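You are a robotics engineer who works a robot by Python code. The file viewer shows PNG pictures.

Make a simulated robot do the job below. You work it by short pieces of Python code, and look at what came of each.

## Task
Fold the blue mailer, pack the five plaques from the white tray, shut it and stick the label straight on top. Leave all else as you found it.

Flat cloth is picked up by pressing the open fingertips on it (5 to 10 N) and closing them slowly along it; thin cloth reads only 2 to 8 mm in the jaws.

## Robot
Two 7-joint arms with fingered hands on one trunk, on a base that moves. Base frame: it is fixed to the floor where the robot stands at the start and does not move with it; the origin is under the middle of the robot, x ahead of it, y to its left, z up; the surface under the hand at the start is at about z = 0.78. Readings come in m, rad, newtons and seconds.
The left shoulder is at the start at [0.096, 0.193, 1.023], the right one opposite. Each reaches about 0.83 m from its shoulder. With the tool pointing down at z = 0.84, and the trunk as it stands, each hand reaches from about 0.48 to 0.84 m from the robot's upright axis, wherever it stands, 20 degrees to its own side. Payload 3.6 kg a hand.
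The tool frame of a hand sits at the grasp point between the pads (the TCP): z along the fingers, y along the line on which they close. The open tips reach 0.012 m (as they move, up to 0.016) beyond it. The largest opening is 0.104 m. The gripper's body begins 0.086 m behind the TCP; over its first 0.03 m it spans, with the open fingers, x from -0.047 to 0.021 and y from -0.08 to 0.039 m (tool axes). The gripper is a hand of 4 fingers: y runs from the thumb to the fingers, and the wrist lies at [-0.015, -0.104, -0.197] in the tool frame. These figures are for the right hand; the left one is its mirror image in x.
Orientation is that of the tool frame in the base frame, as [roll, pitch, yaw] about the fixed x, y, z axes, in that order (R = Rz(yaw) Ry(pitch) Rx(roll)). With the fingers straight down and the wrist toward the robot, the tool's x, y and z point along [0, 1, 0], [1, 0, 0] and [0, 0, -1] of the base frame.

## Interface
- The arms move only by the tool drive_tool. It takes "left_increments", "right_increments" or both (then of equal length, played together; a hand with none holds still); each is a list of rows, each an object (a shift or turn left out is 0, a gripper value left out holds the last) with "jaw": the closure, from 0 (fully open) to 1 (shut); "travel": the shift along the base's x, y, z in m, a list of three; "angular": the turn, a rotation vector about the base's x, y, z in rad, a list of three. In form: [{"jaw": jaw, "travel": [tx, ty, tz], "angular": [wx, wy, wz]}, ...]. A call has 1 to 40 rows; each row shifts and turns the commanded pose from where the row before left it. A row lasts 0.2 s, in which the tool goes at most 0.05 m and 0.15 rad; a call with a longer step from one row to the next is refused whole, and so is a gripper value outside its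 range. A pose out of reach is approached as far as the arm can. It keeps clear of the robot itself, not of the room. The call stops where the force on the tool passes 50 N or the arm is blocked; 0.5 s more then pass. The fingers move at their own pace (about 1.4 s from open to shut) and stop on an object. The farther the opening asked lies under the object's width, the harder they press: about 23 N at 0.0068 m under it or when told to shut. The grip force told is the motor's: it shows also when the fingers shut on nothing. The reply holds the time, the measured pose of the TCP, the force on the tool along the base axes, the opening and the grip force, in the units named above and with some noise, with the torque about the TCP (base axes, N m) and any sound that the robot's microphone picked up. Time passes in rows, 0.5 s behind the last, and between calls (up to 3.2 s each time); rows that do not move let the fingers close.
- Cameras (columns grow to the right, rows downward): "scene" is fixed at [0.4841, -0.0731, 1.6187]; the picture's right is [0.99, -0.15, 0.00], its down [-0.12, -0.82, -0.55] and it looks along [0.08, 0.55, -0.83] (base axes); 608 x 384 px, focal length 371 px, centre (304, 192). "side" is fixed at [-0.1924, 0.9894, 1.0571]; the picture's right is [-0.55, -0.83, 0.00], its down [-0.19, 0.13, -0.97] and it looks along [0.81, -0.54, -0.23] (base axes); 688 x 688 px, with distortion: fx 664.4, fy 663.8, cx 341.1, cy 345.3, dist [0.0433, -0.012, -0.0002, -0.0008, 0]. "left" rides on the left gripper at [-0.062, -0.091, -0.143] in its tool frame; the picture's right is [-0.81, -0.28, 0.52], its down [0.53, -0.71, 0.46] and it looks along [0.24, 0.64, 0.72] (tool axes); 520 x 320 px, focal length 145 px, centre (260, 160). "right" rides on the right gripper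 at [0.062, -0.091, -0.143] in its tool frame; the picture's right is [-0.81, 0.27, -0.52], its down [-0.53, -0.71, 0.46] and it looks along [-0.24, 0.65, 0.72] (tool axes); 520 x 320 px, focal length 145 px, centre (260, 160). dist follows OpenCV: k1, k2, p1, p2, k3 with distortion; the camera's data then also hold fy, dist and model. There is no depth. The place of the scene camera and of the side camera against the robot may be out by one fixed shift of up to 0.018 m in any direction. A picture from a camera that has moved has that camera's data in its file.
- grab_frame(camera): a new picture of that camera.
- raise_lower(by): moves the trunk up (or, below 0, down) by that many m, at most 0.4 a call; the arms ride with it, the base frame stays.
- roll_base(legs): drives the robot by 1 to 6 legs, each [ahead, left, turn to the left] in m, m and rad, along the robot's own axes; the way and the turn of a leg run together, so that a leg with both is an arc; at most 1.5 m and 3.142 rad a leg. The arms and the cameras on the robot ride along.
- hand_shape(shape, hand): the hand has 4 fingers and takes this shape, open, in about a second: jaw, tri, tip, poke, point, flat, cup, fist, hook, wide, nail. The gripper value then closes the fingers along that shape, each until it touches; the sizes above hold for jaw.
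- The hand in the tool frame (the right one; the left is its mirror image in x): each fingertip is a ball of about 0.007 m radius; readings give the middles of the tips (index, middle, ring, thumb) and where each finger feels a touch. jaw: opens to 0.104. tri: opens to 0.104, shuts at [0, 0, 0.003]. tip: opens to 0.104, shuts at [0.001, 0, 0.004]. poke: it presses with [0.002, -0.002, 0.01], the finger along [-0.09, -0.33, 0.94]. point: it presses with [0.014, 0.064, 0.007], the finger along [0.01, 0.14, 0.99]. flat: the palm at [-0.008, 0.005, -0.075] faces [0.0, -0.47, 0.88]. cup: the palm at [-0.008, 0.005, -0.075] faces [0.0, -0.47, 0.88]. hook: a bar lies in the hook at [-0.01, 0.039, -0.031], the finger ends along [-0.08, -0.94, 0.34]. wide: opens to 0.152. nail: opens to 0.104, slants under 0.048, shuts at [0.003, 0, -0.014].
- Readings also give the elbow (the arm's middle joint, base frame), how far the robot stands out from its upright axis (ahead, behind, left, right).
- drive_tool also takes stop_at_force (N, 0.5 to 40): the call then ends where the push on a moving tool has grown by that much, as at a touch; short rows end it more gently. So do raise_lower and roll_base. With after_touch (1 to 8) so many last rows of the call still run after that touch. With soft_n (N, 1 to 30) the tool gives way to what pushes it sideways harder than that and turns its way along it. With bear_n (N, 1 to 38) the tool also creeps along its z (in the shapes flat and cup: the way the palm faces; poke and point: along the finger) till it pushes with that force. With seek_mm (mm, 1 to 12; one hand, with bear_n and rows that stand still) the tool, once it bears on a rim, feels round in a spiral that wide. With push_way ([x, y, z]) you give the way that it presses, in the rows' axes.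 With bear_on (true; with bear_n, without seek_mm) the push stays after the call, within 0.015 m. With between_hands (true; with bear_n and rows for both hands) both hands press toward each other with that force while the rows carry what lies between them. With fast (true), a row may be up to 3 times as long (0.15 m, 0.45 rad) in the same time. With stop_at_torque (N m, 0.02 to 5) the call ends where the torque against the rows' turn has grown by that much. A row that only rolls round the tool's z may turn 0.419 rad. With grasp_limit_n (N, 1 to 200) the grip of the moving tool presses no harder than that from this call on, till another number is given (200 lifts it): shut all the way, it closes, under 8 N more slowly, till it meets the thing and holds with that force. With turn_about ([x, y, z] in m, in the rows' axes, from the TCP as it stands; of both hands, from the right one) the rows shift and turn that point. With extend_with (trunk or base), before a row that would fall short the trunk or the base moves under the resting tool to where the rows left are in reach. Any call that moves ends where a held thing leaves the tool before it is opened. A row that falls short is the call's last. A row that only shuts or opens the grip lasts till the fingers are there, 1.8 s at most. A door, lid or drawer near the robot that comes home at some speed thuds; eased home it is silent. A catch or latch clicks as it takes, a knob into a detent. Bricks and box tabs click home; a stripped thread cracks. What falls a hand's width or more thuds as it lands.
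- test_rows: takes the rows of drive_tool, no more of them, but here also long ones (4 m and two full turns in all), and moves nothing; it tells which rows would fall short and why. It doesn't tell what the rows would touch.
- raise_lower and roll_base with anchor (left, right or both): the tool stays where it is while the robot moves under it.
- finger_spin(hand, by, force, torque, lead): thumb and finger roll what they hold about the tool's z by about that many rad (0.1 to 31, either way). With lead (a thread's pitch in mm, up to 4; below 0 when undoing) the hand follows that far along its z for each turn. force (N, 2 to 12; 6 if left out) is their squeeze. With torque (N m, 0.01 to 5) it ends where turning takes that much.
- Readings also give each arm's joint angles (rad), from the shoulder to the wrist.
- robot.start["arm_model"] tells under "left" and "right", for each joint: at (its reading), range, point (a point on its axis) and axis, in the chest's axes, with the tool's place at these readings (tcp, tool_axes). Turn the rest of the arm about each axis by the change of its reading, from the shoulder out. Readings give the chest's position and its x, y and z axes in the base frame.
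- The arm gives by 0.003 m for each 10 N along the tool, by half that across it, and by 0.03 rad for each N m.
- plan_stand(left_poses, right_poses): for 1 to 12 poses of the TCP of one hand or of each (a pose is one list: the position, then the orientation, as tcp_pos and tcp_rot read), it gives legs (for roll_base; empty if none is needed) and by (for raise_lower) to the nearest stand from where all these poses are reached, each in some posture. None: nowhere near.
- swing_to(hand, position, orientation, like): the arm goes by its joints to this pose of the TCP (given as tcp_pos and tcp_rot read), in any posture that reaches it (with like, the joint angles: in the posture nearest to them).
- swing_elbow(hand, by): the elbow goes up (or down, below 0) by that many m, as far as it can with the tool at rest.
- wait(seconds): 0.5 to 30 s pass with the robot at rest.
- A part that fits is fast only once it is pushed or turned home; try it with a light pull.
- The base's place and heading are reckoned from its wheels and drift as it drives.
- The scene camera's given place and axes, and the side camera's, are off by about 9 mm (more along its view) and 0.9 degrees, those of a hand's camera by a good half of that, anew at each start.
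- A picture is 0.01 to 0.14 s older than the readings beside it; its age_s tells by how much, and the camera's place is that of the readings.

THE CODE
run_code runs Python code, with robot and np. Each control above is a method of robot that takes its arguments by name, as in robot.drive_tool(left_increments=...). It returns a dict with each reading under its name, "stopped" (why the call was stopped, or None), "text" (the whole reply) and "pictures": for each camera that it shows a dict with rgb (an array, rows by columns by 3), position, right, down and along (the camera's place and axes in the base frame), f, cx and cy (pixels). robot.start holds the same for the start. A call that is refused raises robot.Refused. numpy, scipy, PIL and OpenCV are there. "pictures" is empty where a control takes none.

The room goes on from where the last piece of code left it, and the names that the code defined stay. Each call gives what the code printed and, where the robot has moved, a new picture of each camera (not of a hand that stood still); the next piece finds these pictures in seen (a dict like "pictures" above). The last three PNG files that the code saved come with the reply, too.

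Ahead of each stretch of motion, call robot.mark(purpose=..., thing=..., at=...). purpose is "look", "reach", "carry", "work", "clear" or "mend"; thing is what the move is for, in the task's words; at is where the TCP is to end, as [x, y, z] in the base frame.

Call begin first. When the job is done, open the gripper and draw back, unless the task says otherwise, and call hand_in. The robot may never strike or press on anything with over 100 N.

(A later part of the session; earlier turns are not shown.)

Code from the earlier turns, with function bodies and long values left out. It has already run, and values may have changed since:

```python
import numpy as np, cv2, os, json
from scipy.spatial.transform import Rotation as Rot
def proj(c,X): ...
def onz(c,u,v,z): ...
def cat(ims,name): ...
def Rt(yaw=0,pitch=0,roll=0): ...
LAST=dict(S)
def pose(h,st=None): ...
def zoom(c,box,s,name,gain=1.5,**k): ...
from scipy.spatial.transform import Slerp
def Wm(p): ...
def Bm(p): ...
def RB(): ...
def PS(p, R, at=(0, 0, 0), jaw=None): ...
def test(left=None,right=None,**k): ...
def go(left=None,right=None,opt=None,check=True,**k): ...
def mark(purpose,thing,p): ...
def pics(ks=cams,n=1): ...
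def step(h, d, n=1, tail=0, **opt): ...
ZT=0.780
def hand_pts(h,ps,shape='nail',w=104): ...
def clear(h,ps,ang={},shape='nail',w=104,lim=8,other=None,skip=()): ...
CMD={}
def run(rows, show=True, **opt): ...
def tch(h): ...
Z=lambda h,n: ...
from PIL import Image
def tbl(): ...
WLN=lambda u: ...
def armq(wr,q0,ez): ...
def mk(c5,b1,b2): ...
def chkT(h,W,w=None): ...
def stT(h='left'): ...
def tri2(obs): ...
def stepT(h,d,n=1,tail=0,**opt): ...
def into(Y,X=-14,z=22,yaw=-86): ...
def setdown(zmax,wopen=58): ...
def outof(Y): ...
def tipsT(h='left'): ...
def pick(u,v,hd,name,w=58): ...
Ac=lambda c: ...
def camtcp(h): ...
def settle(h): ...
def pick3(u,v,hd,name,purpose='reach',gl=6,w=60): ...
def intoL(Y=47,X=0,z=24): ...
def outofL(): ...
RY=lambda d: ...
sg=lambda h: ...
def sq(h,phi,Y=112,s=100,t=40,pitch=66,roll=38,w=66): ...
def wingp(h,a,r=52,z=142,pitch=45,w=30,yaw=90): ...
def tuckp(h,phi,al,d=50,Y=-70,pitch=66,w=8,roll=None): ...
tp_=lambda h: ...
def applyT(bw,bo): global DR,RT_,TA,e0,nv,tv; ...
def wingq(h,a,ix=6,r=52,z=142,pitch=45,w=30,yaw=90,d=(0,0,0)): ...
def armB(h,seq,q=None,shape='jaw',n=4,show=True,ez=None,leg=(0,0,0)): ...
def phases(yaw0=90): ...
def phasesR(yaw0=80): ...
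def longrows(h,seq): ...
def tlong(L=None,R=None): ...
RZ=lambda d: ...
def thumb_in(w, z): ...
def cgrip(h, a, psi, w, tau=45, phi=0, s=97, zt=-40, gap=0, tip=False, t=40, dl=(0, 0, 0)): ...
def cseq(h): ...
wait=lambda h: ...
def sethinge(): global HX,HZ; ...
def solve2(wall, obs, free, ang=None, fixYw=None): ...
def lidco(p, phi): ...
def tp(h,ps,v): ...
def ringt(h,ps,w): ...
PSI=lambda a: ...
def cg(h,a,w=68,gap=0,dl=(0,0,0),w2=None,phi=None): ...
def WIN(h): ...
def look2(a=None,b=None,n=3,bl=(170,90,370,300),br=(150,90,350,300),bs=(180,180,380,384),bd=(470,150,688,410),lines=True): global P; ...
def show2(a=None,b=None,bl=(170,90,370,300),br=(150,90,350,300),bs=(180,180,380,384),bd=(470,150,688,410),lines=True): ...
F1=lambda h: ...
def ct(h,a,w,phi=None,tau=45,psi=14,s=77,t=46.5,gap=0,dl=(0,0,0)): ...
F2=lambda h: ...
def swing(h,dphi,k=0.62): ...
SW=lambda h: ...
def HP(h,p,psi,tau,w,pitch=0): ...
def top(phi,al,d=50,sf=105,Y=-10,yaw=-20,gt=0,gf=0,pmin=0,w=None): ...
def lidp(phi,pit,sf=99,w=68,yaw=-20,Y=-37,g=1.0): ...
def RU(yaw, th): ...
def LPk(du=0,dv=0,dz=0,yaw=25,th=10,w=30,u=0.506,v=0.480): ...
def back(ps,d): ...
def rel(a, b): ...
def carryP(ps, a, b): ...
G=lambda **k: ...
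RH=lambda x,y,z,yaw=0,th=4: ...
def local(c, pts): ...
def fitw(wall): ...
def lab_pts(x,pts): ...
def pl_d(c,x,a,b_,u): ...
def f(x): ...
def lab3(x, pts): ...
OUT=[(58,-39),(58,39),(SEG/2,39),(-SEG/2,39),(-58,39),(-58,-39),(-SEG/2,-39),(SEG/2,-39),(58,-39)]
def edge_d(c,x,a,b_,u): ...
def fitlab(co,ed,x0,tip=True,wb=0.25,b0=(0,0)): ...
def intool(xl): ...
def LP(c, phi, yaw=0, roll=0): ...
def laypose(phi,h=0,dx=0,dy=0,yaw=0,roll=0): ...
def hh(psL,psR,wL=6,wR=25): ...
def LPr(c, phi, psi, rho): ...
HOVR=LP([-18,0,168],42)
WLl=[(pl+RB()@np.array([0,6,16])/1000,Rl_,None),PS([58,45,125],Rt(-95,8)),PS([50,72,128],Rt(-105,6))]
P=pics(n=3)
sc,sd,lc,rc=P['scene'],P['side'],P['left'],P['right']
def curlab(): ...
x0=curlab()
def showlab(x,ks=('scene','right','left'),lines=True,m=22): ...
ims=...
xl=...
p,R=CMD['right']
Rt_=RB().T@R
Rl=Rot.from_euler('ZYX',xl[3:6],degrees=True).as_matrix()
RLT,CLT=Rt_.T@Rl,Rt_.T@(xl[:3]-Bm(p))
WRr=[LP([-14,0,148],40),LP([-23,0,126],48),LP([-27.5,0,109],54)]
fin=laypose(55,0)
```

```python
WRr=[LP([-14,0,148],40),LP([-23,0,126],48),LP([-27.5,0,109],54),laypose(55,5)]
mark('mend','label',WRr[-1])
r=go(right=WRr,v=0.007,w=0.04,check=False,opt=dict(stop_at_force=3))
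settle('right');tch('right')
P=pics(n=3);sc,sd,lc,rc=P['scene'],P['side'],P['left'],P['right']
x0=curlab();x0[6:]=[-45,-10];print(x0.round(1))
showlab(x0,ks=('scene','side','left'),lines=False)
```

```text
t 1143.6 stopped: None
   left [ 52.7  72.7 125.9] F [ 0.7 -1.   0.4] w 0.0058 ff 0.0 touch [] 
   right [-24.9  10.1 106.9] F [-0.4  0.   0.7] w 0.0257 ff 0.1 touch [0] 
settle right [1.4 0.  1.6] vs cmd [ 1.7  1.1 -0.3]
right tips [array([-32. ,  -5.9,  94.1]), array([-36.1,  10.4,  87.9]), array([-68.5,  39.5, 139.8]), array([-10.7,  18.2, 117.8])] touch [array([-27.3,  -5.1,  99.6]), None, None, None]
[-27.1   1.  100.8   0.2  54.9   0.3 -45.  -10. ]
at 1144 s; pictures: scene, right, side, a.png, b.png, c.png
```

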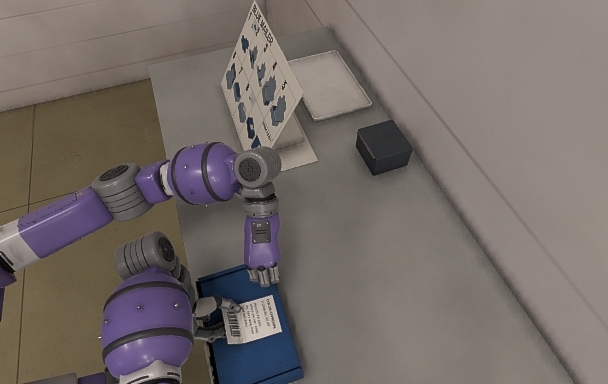

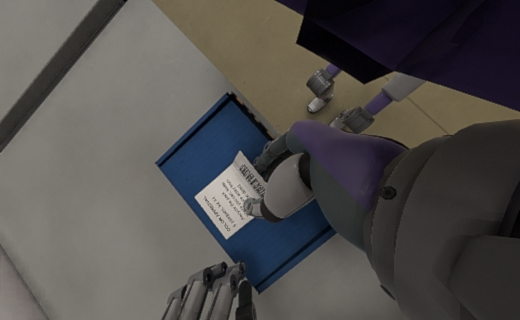

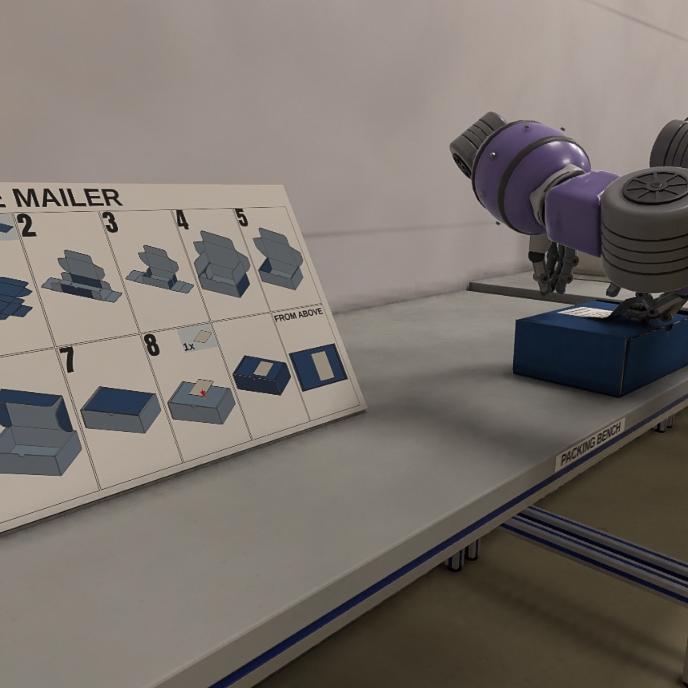

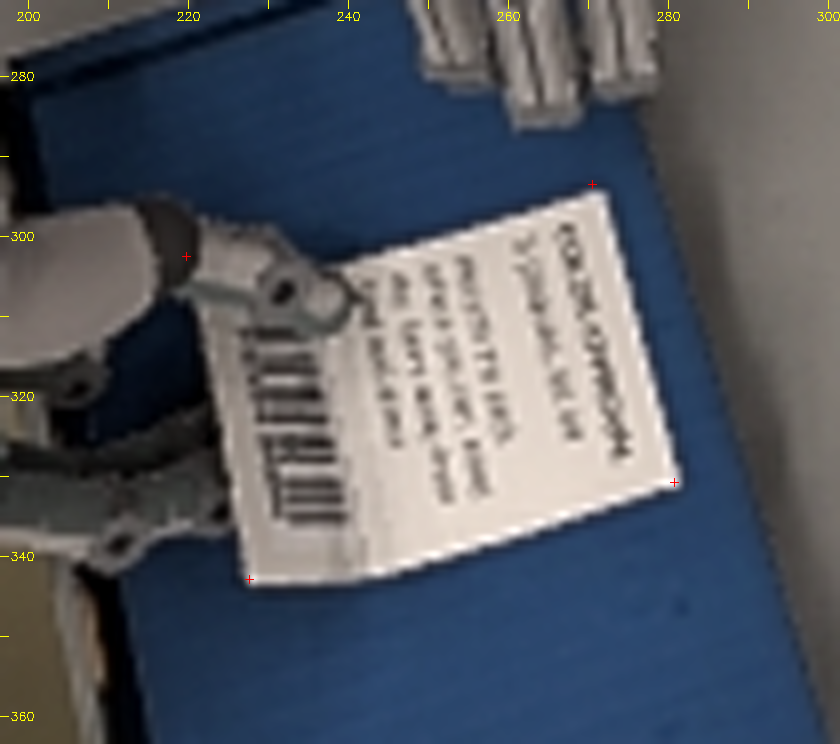

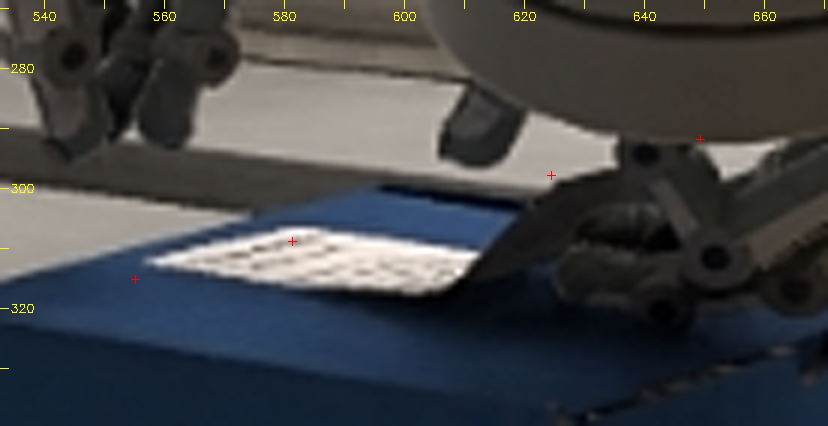

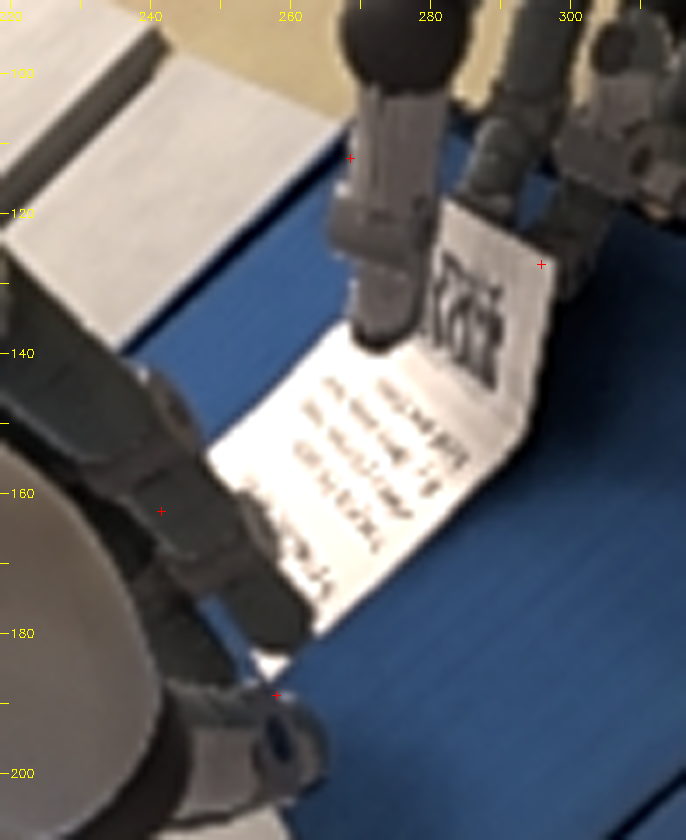

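```python
def lidz(X): return 80.1+X*(3.1/149)
def onlid(c,u,dz=0):
    z=80
    for _ in range(3):
        q=Bm(onz(c,u[0],u[1],ZT+z/1000));z=lidz(q[0])+dz
    return q
def rect(c,name=None,s=4,gain=1.3,dz=0,grid=True):
    Ys=np.arange(135,-135,-1/s);Xs=np.arange(95,-100,-1/s);Y,X=np.meshgrid(Ys,Xs)
    Pw=Wm(np.stack([X.ravel(),Y.ravel(),lidz(X.ravel())+dz],1));u=proj(c,Pw).astype(np.float32).reshape(*X.shape,2)
    im=np.clip(cv2.remap(c['rgb'].astype(np.float32),u[...,0],u[...,1],cv2.INTER_CUBIC)*gain,0,255).astype(np.uint8)
    f=lambda x,y:(int((135-y)*s),int((95-x)*s))
    if grid:
        cv2.rectangle(im,f(59.5,39),f(-56.5,-39),(255,0,0),1);cv2.rectangle(im,f(76,109.5),f(-73,-109.5),(0,255,0),1)
    if name:Image.fromarray(im).save(name)
    return im
rect(sc,'a.png');rect(rc,'b.png',gain=1.6)
for u in[(281.3,331.3),(271.8,293.8),(243,342.6),(241,303.5)]:print(onlid(sc,u,1).round(1))
```

```text
[ 61.2 -40.3  82.4]
[63.1 37.4 82.4]
[-14.6 -37.2  80.8]
[-1.9 37.9 81.1]
at 1144 s; pictures: a.png, b.png
```

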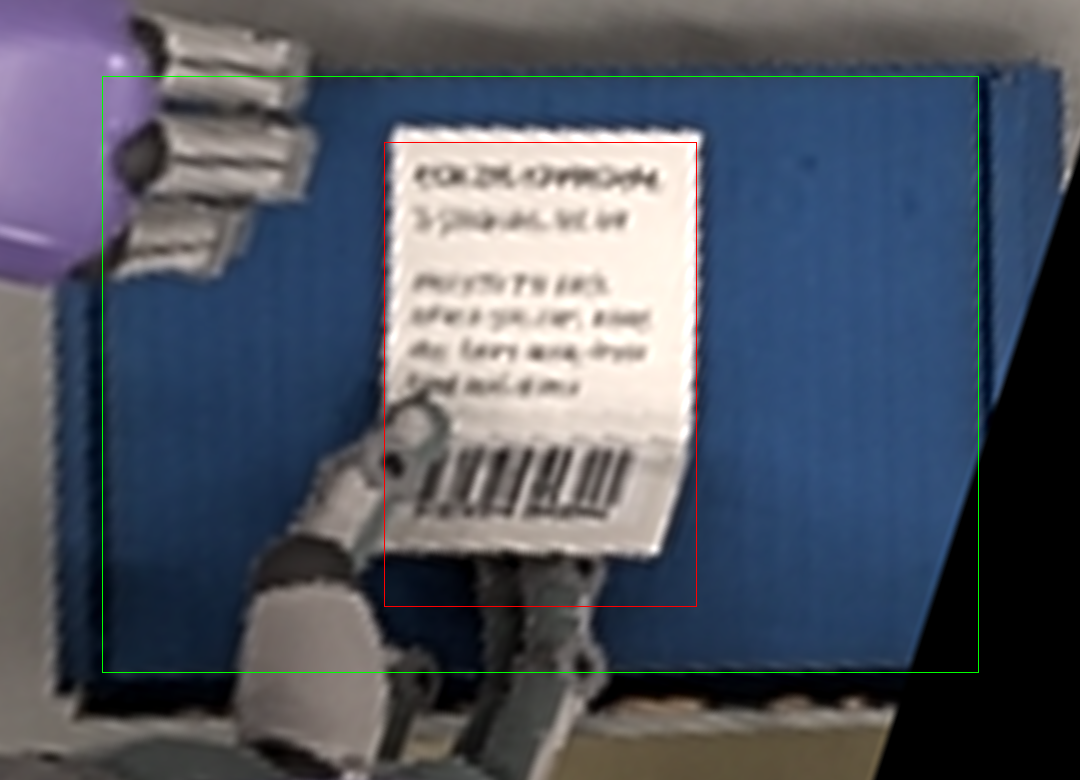

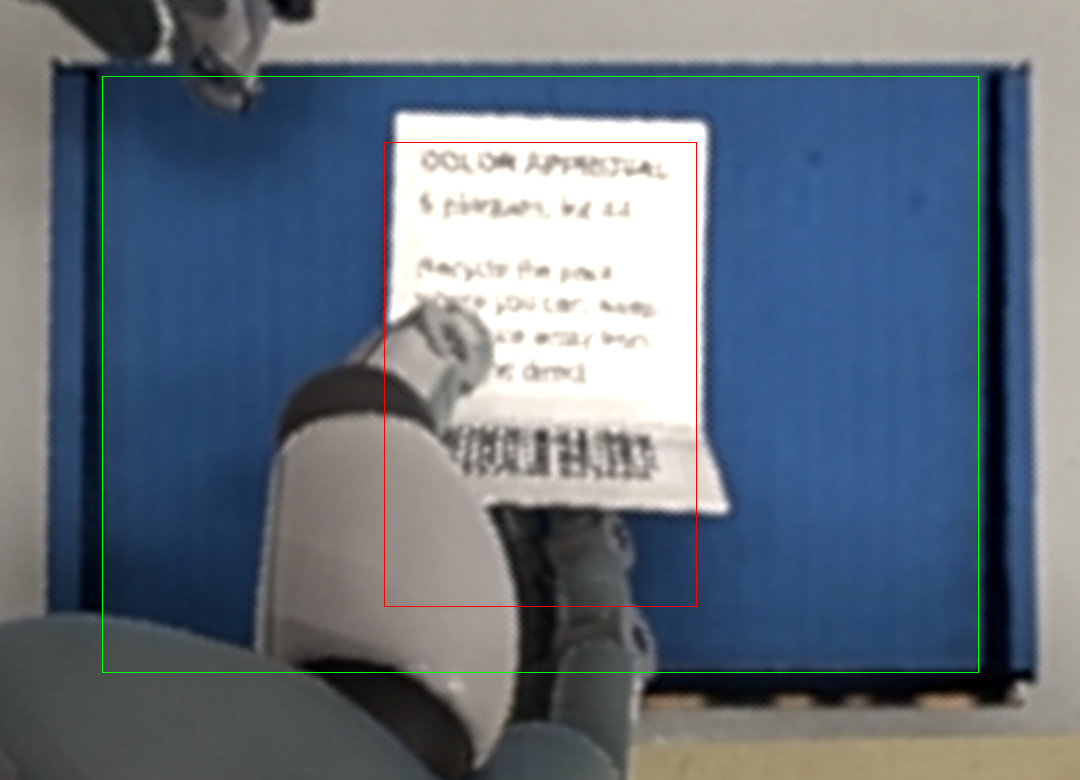

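```python
settle('left')
def leftflat(yaw,nt=(0.10,0.0425,1)):
    nt=np.array(nt,float);nt/=np.linalg.norm(nt);R=Rt(yaw,0);dn=np.array([3.1/149,0,-1]);dn/=np.linalg.norm(dn)
    a=R@nt;ax=np.cross(a,dn);return Rot.from_rotvec(ax/np.linalg.norm(ax)*np.arcsin(np.linalg.norm(ax))).as_matrix()@R
RLp=leftflat(-103)
def LPRESS(x,y,h,R=None): return PS([x,y,lidz(x)+h],RLp if R is None else R,at=(-6.7,9.7,11.5))
pr,Rr_=CMD['right'];cc=Wm(curlab()[:3]);Rz_=Rot.from_euler('z',1.5,degrees=True).as_matrix()
RFIX=(cc+Rz_@(pr-cc)+RB()@np.array([-2,-1,-1])/1000,Rz_@Rr_,None)
WLl=[LPRESS(18,25,22),LPRESS(9,-8,9)]
for ps in WLl+[LPRESS(9,-8,0)]:
    print(Bm(ps[0]).round(),[Bm(ps[0]+ps[1]@np.array(t)/1000).round(1) for t in[(-6.7,9.7,11.5),(11.3,9.5,10),(27.5,10.9,7),(-3,-14,12.2)]],hh(ps,RFIX))
ok=test(WLl+[LPRESS(9,-8,0)],[RFIX],v=0.012,w=0.05)
if ok:
    mark('reach','label',WLl[-1])
    r=go(WLl,[RFIX],v=0.012,w=0.05,check=False)
    P=pics(n=3);sc,sd,lc,rc=P['scene'],P['side'],P['left'],P['right']
    rect(sc,'a.png');rect(rc,'b.png',gain=1.5);zoom(sd,(520,260,688,345),6,'c.png',gain=1.4)
```

```text
settle left [-2.8  1.6 -0.6] vs cmd [ 0.   0.  -0.1]
[ 27.  32. 114.] [array([ 18. ,  25. , 102.5]), array([ 35.6,  21.1, 102.6]), array([ 51.3,  16. , 104.2]), array([ 26.9,  47.3, 102.6])] f-th 17 | palm-th 46
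[ 18.  -1. 101.] [array([ 9. , -8. , 89.3]), array([ 26.6, -11.9,  89.4]), array([ 42.3, -17. ,  91. ]), array([17.9, 14.3, 89.4])] th-th 20 | cam-wrist 37
[18. -1. 92.] [array([ 9. , -8. , 80.3]), array([ 26.6, -11.9,  80.4]), array([ 42.3, -17. ,  82. ]), array([17.9, 14.3, 80.4])] th-th 20 | cam-wrist 38
10 rows: ['every row is in reach']
  !! right off its command by [-4.  -1.1 -0. ]
t 1145.9 stopped: None
   left [ 20.2  -2.  101.3] F [-0.6 -0.7 -0.5] w 0.0058 ff 0.0 touch [] 
   right [-29.7   7.9 107.5] F [-0.2  0.8 -0.8] w 0.0261 ff 0.0 touch [0]
at 1146 s; pictures: scene, right, left, side, a.png, b.png, c.png
```

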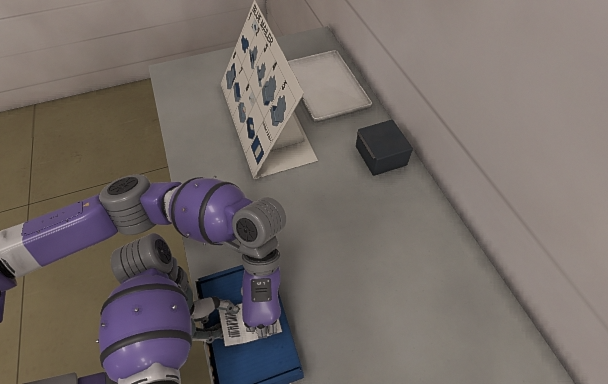

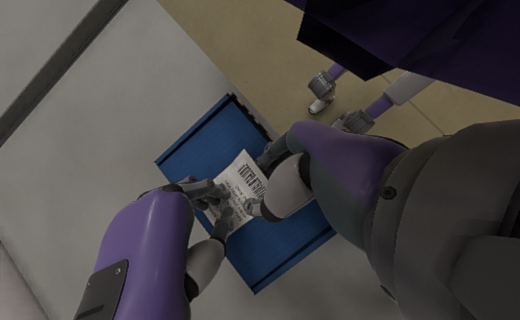

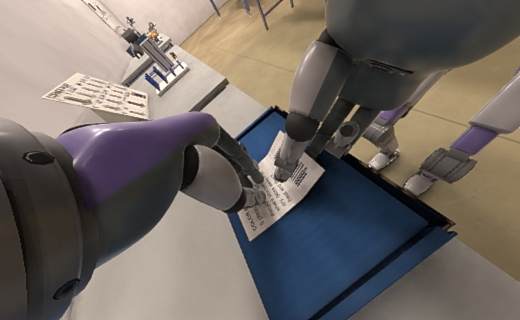

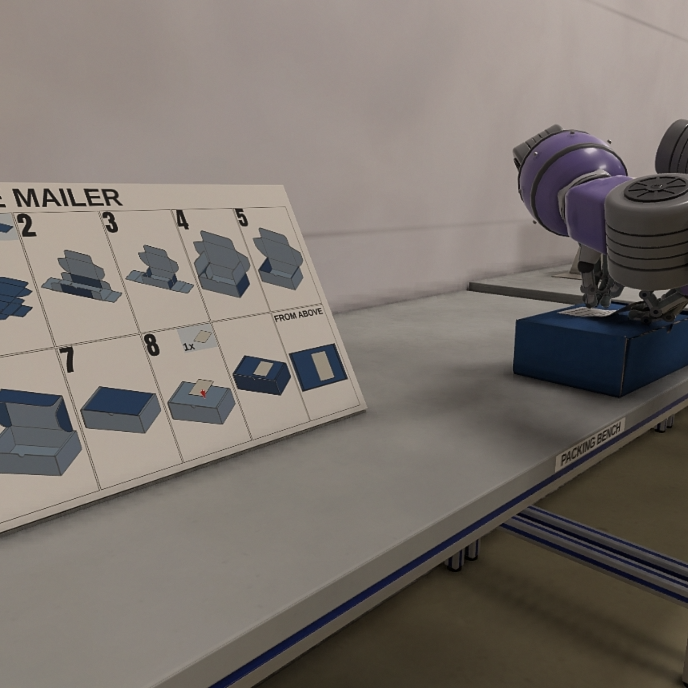

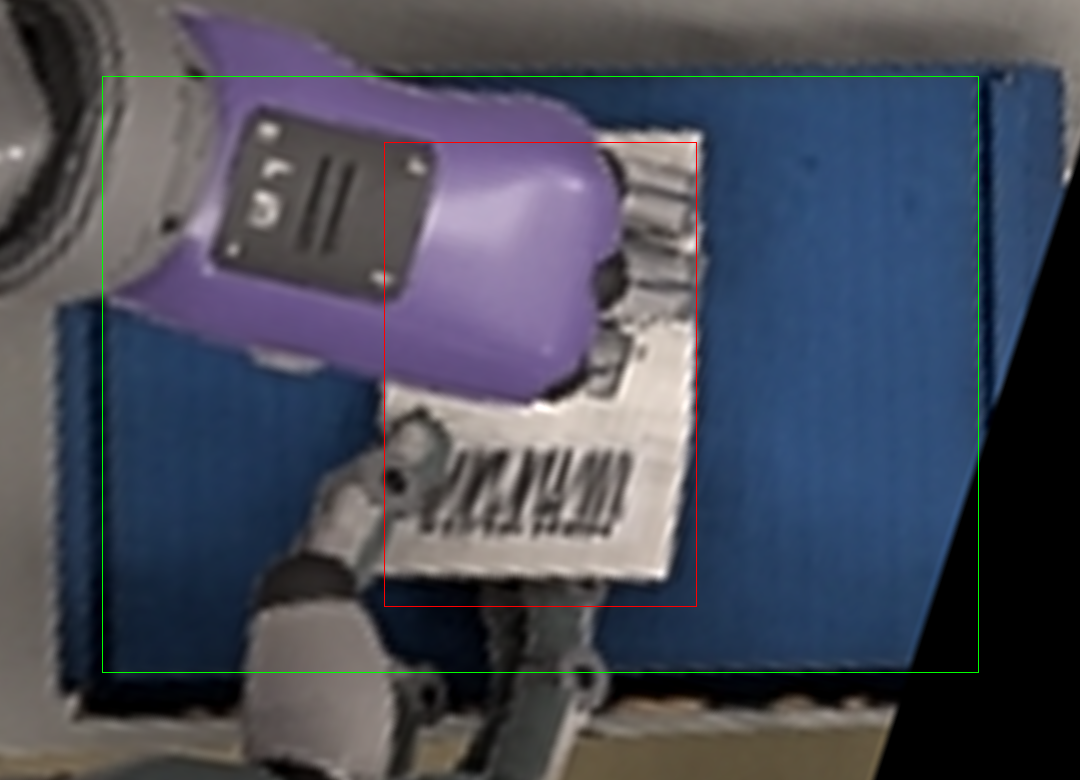

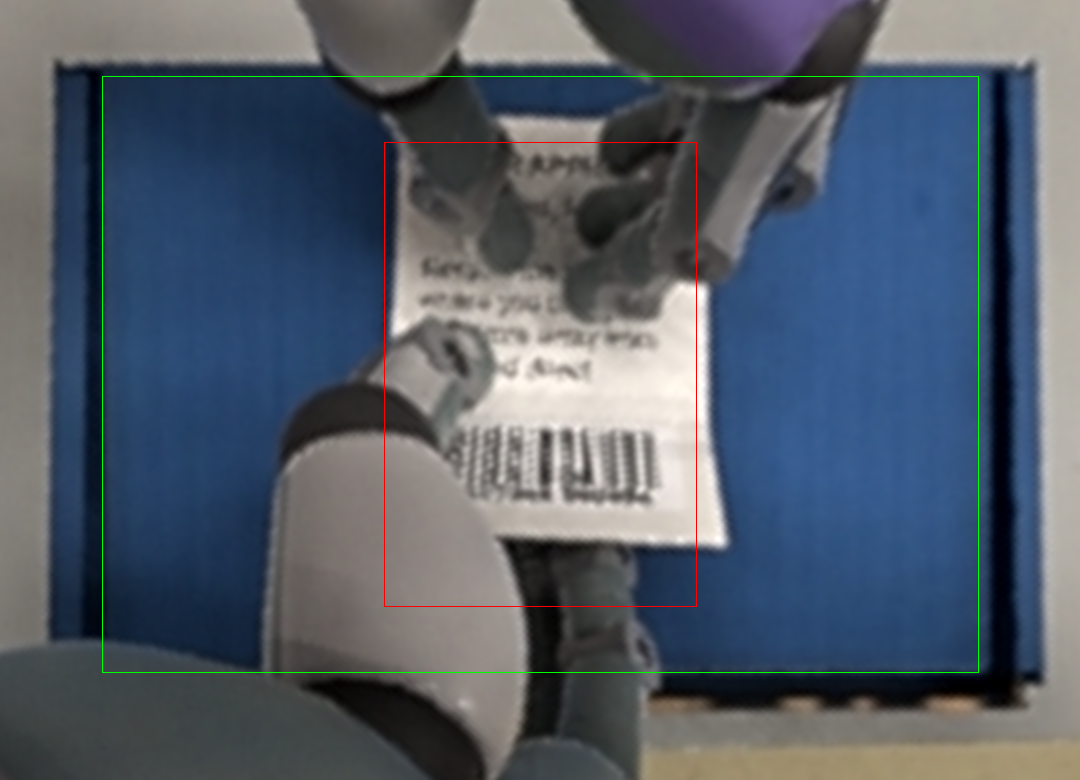

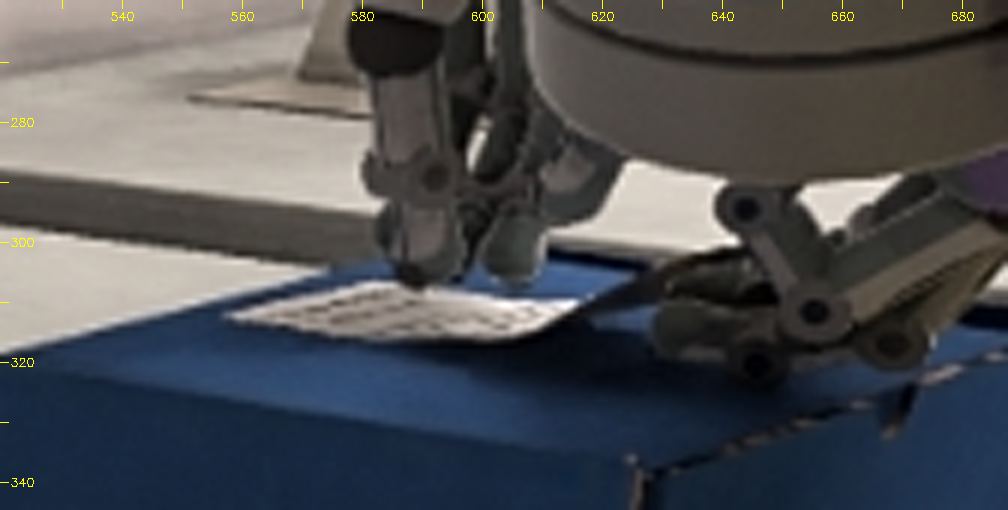

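```python
settle('left');settle('right')
tgt=LPRESS(9,-8,-3);d=Bm(tgt[0])-Bm(CMD['left'][0]);print(d.round(1))
mark('work','label',LPRESS(9,-8,0))
r=step('left',d,n=5,stop_at_force=3)
tch('left')
r=run(Z('left',8),bear_n=16,bear_on=True)
tch('left');tch('right')
P=pics(n=3);sc,sd,lc,rc=P['scene'],P['side'],P['left'],P['right']
rect(sc,'a.png');rect(rc,'b.png',gain=1.5);zoom(sd,(520,260,688,345),6,'c.png',gain=1.4);
```

```text
settle left [-2.3  1.1  1.4] vs cmd [-0.5  0.   2. ]
settle right [2.1 1.1 2.1] vs cmd [-1.7 -0.5  2.1]
[  0.5  -0.1 -14. ]
  >> ["stopped in row 5 (left hand): the force on the tool changed by as much as was asked; the commanded pose now lies on the row's line, as far along as the tool got"]
t 1147.7 stopped: stopped in row 5 (left hand): the force on the tool changed by as much as was asked; the commanded pose now lies on the row's line, as far along as the tool got
   left [19.9 -2.5 93.6] F [ 0.6 -1.   1.4] w 0.0056 ff 0.2 touch [1] 
   right [-29.8   7.8 107.4] F [ 0.5 -0.3 -0.4] w 0.0259 ff 0.1 touch [0] 
left tips [array([ 10.9, -10.2,  89.3]), array([ 27.9, -14.6,  87.6]), array([ 44.2, -19.2,  90.9]), array([22.8,  8.8, 91.4])] touch [None, array([ 31.4, -11.6,  80.2]), None, None]
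t 1149.8 stopped: None
   left [20.  -3.7 91.9] F [ 0.5 -1.7 13.1] w 0.0063 ff 0.0 touch [0, 1] bear
   right [-28.5   7.9 108.3] F [ 0.5  0.1 -0.3] w 0.0267 ff 0.0 touch [] 
left tips [array([ 11.6, -10.9,  87.8]), array([ 28.5, -14.8,  87.5]), array([ 44.2, -20.5,  89.6]), array([22.9,  7.6, 89.6])] touch [array([ 12.2, -10.8,  80. ]), array([ 32.5, -12.7,  79.9]), None, None]
right tips [array([-36.1,  -8.5,  95.3]), array([-39.7,   8. ,  89.3]), array([-72.8,  36.2, 141.3]), array([-14.5,  16.3, 119.1])] touch []
at 1150 s; pictures: scene, left, side, a.png, b.png, c.png
```

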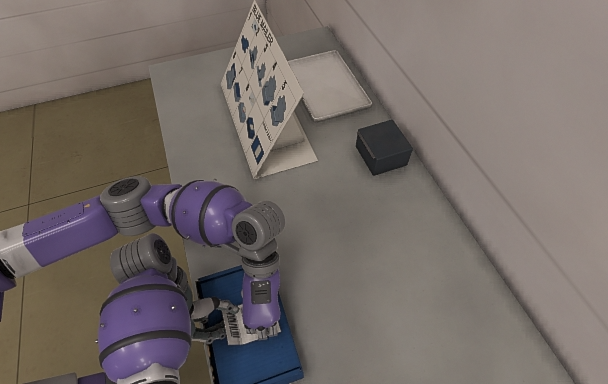

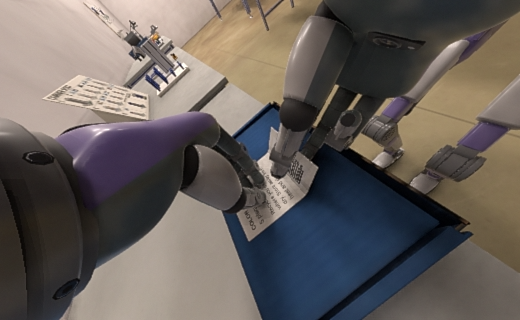

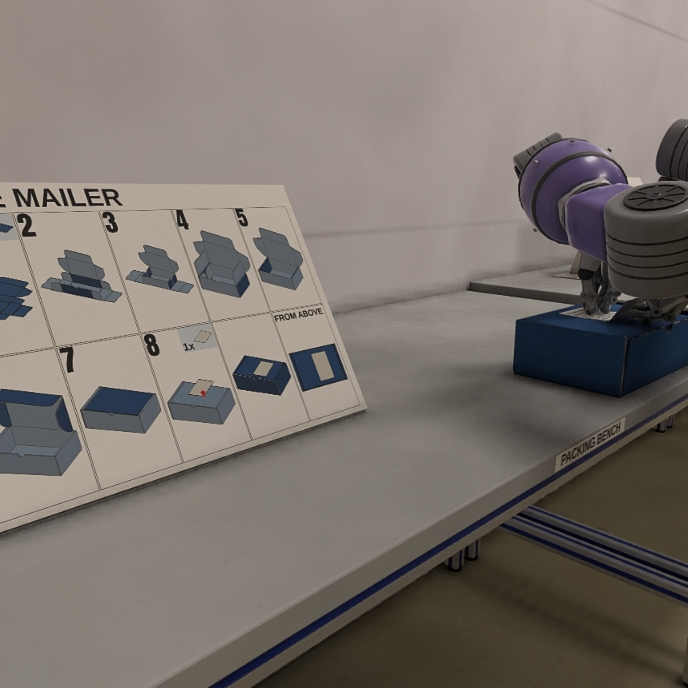

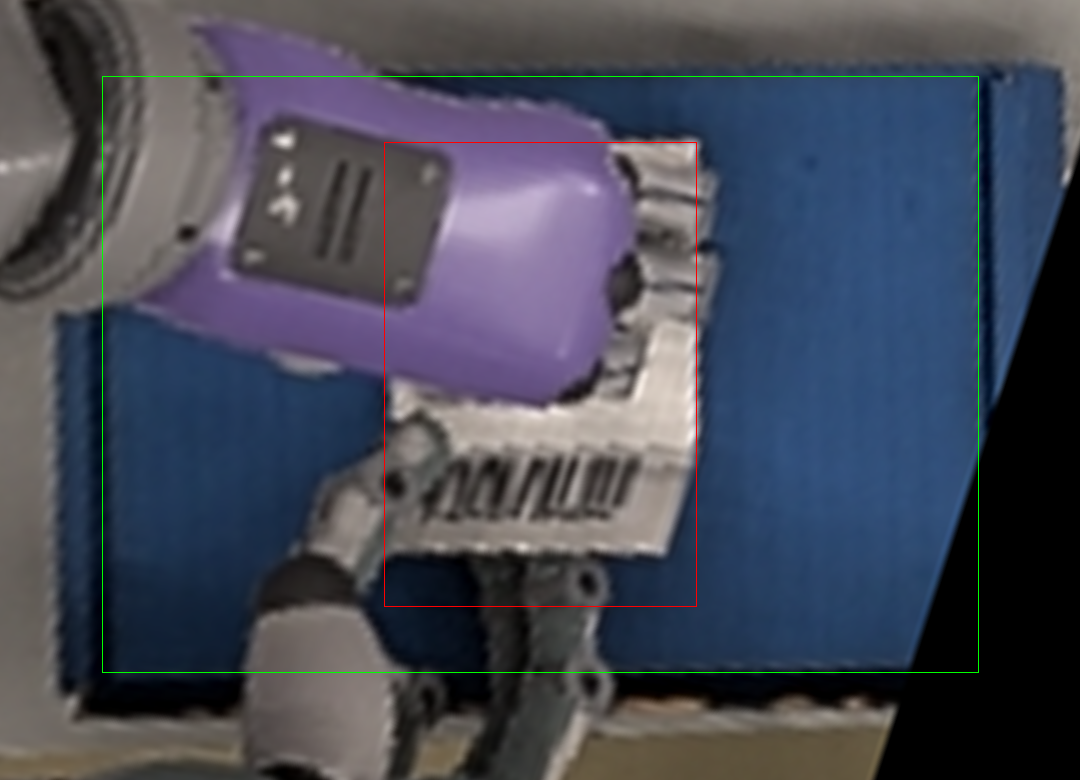

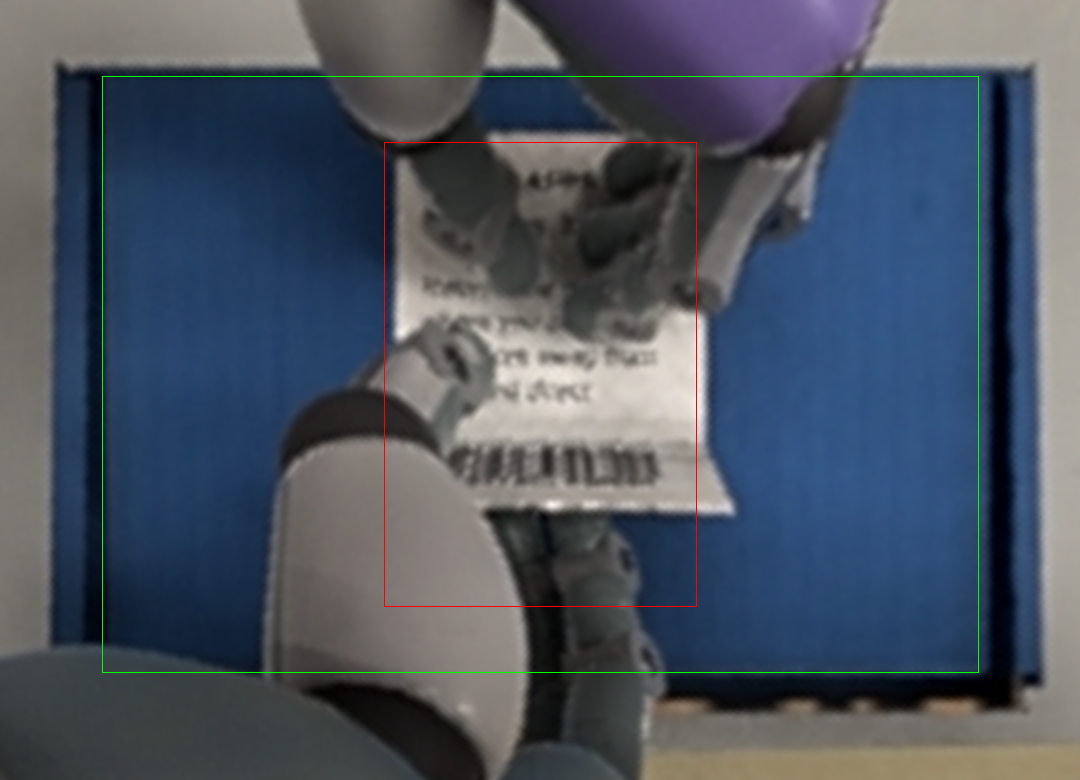

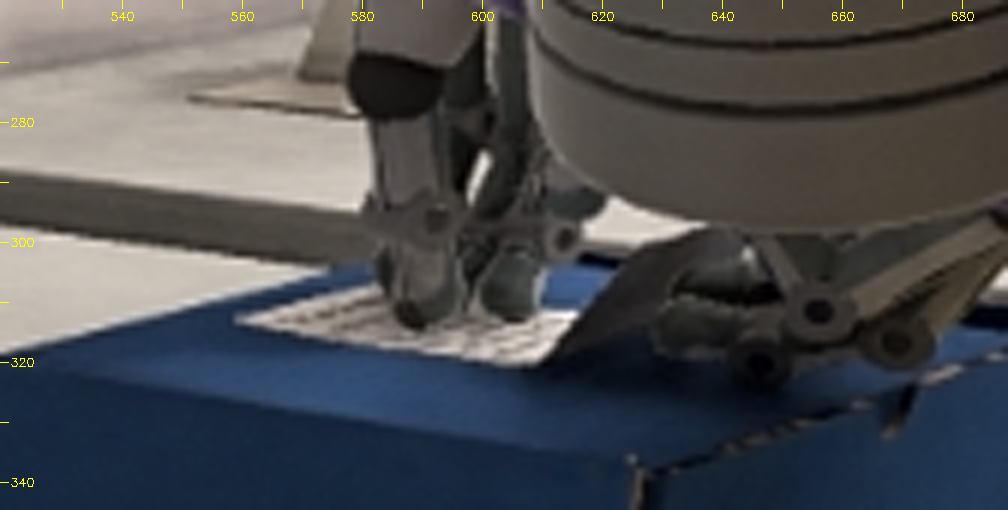

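```python
settle('right')
mark('clear','label',CMD['right'][0]+RB()@np.array([-14,0,0.5])/1000)
r=step('right',[-14,0,0.5],n=4,stop_at_force=2)
tch('left');tch('right')
P=pics(n=3);sc,sd,lc,rc=P['scene'],P['side'],P['left'],P['right']
rect(sc,'a.png');zoom(lc,(225,110,375,250),6,'b.png',gain=1.4);zoom(sd,(520,260,688,345),6,'c.png',gain=1.6);
```

```text
settle right [-0.4  0.8  1.1] vs cmd [-1.3 -0.2 -0.2]
t 1151.9 stopped: None
   left [19.1 -2.5 93.2] F [ 1.7  1.8 16.2] w 0.0055 ff 0.1 touch [0, 1] bear
   right [-42.1   8.7 107.2] F [ 0.3  0.5 -1.5] w 0.0267 ff 0.0 touch [] 
left tips [array([ 10., -12.,  89.]), array([ 27.5, -14.1,  88.6]), array([ 43.4, -19.2,  90.8]), array([22. ,  8.8, 90.9])] touch [array([  8.9, -13. ,  81.9]), array([ 31. , -12.6,  80.5]), None, None]
right tips [array([-49.7,  -7.7,  94.2]), array([-53.3,   8.7,  88.2]), array([-86.4,  37.1, 140.1]), array([-28.1,  17.1, 118.1])] touch []
at 1152 s; pictures: scene, right, side, a.png, b.png, c.png
```

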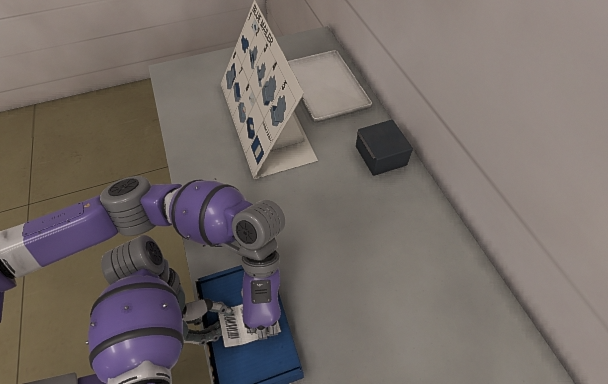

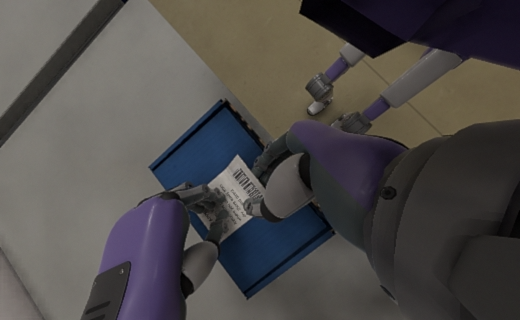

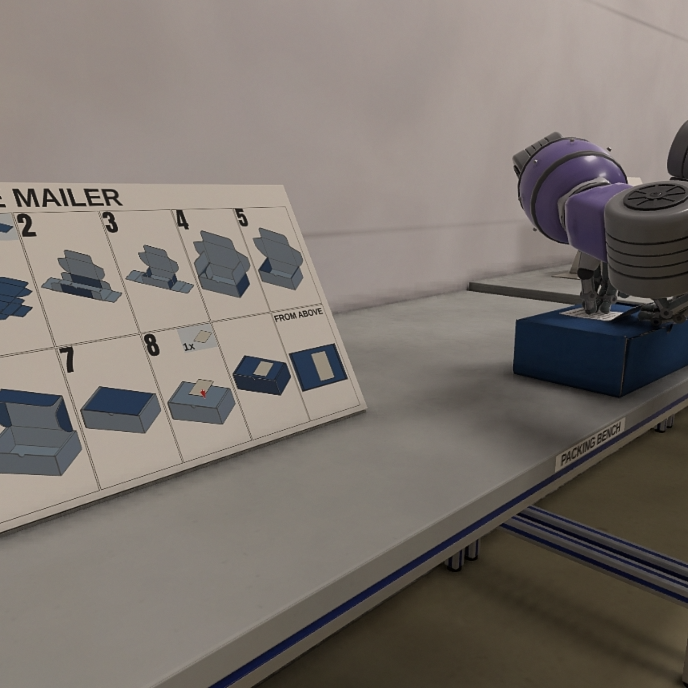

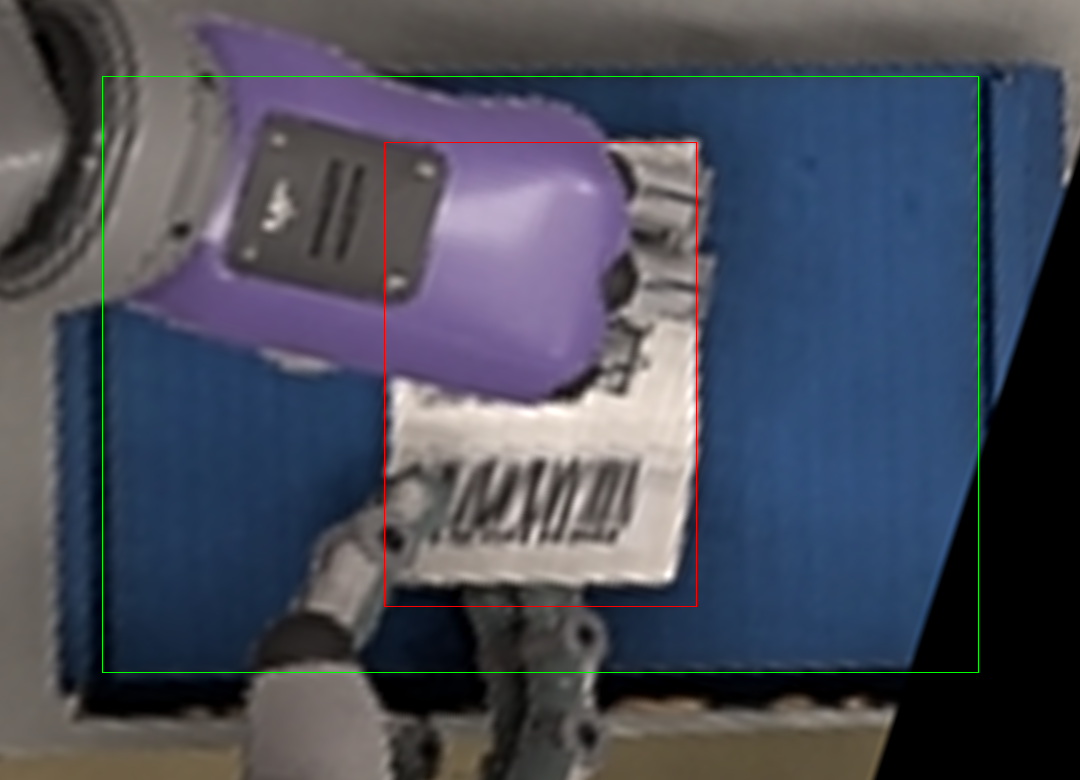

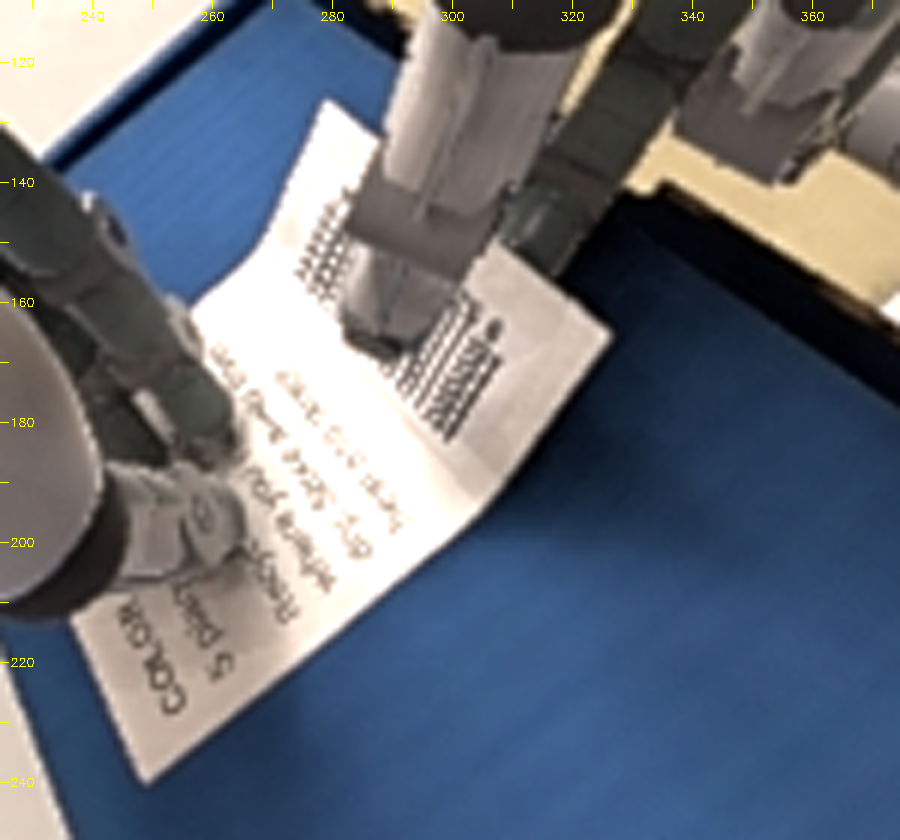

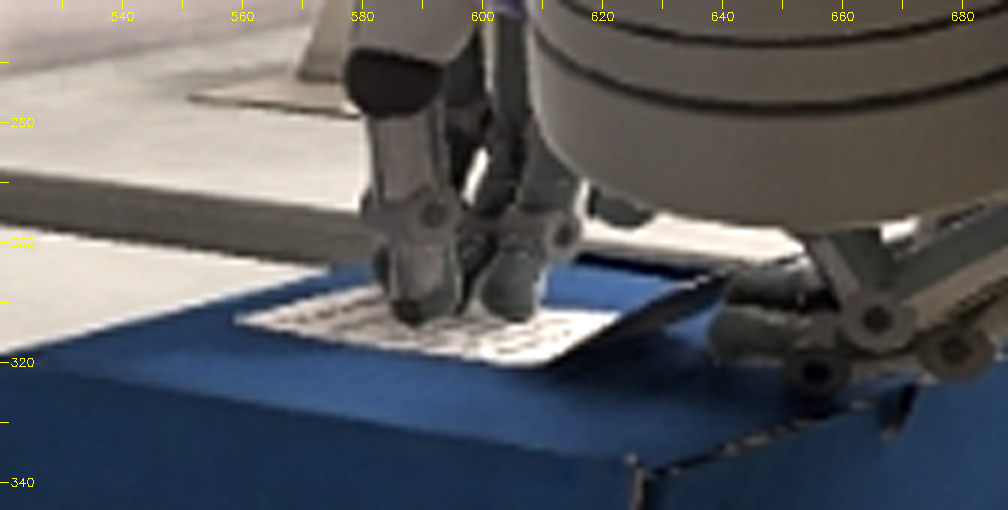

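```python
settle('right')
pr,Rr_=CMD['right'];b0=Bm(pr)
REST=PS([-115,-200,215],RY(45)@RU(22,0),jaw=0.0)
sl=Slerp([0,1],Rot.from_matrix([Rr_,REST[1]]))
o1=(Wm(b0+[-22,0,2]),Rr_,None)
WRr=[(Wm(b0+[-42,-14,26]),sl(0.1).as_matrix(),None),(Wm([-108,-90,185]),sl(0.55).as_matrix(),0.4),REST]
armB('right',[CMD['right'],o1]+WRr)
for ps in [o1]+WRr:print(hh(CMD['left'],ps,wR=40),clear('right',ps,shape='jaw',w=25 if ps[2] is None else 104*(1-ps[2])))
assert test(right=[o1]+WRr,v=0.025,w=0.09)
mark('clear','label',REST)
r=step('right',[-22,0,2],n=5,stop_at_force=2.5)
if not r['stopped'] and not any(r.get('right_touch') or []):
    r=go(right=WRr,v=0.025,w=0.09,check=False)
tch('left')
P=pics(n=3);sc,sd,lc,rc=P['scene'],P['side'],P['left'],P['right']
rect(sc,'a.png');zoom(lc,(225,110,375,250),6,'b.png',gain=1.2);zoom(sd,(520,260,688,345),6,'c.png',gain=1.6);
```

```text
settle right [-0.   0.4  3.1] vs cmd [0.7 0.5 0.4]
 0 [-42.   9. 110.] [ 2.52  0.1  -1.69  1.72 -1.51  1.75  1.29] err 0 elb [-153. -211.  332.] d 0.436 board hand 396 arm 418 bench 248
 1 [-64.   9. 112.] [ 2.53  0.1  -1.67  1.79 -1.49  1.76  1.37] err 0 elb [-154. -211.  336.] d 0.421 board hand 398 arm 422 bench 250
 2 [-84.  -5. 136.] [ 2.57  0.19 -1.6   1.9  -1.42  1.76  1.4 ] err 0 elb [-160. -239.  348.] d 0.397 board hand 412 arm 444 bench 260
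 3 [-108.  -90.  185.] [ 2.58  0.65 -1.4   2.16 -1.27  1.69  1.29] err 0 elb [-205. -375.  340.] d 0.335 board hand 458 arm 509 bench 284
 4 [-115. -200.  215.] [ 2.51  1.15 -1.24  2.16 -1.07  1.67  0.89] err 0 elb [-307. -484.  294.] d 0.336 board hand 558 arm 645 bench 284
th-th 56 | palm-th 65 ['f-F 4']
palm-th 63 | palm-th 63 []
palm-th 91 | palm-th 91 []
palm-th 180 | palm-th 180 []
14 rows: ['every row is in reach']
t 1153.4 stopped: None
   left [19.2 -2.8 92.9] F [ 0.1  1.4 16. ] w 0.0055 ff 0.0 touch [1] bear
   right [-66.4   8.6 109.1] F [ 0.3 -0.9  0.8] w 0.0267 ff 0.0 touch [] 
t 1156.3 stopped: None
   left [19.9 -2.1 92.3] F [-0.2  2.3 14.5] w 0.0061 ff 0.2 touch [1] bear
   right [-117.2 -200.1  212.5] F [ 1.  -0.1 -0.3] w 0.1012 ff 0.1 touch [] 
left tips [array([ 11.5, -10.7,  87.8]), array([ 28.2, -15. ,  87.4]), array([ 44.3, -18.8,  90.1]), array([22.9,  9.2, 90. ])] touch [None, array([ 31.9, -13. ,  80.2]), None, None]
at 1156 s; pictures: scene, right, side, a.png, b.png, c.png
```

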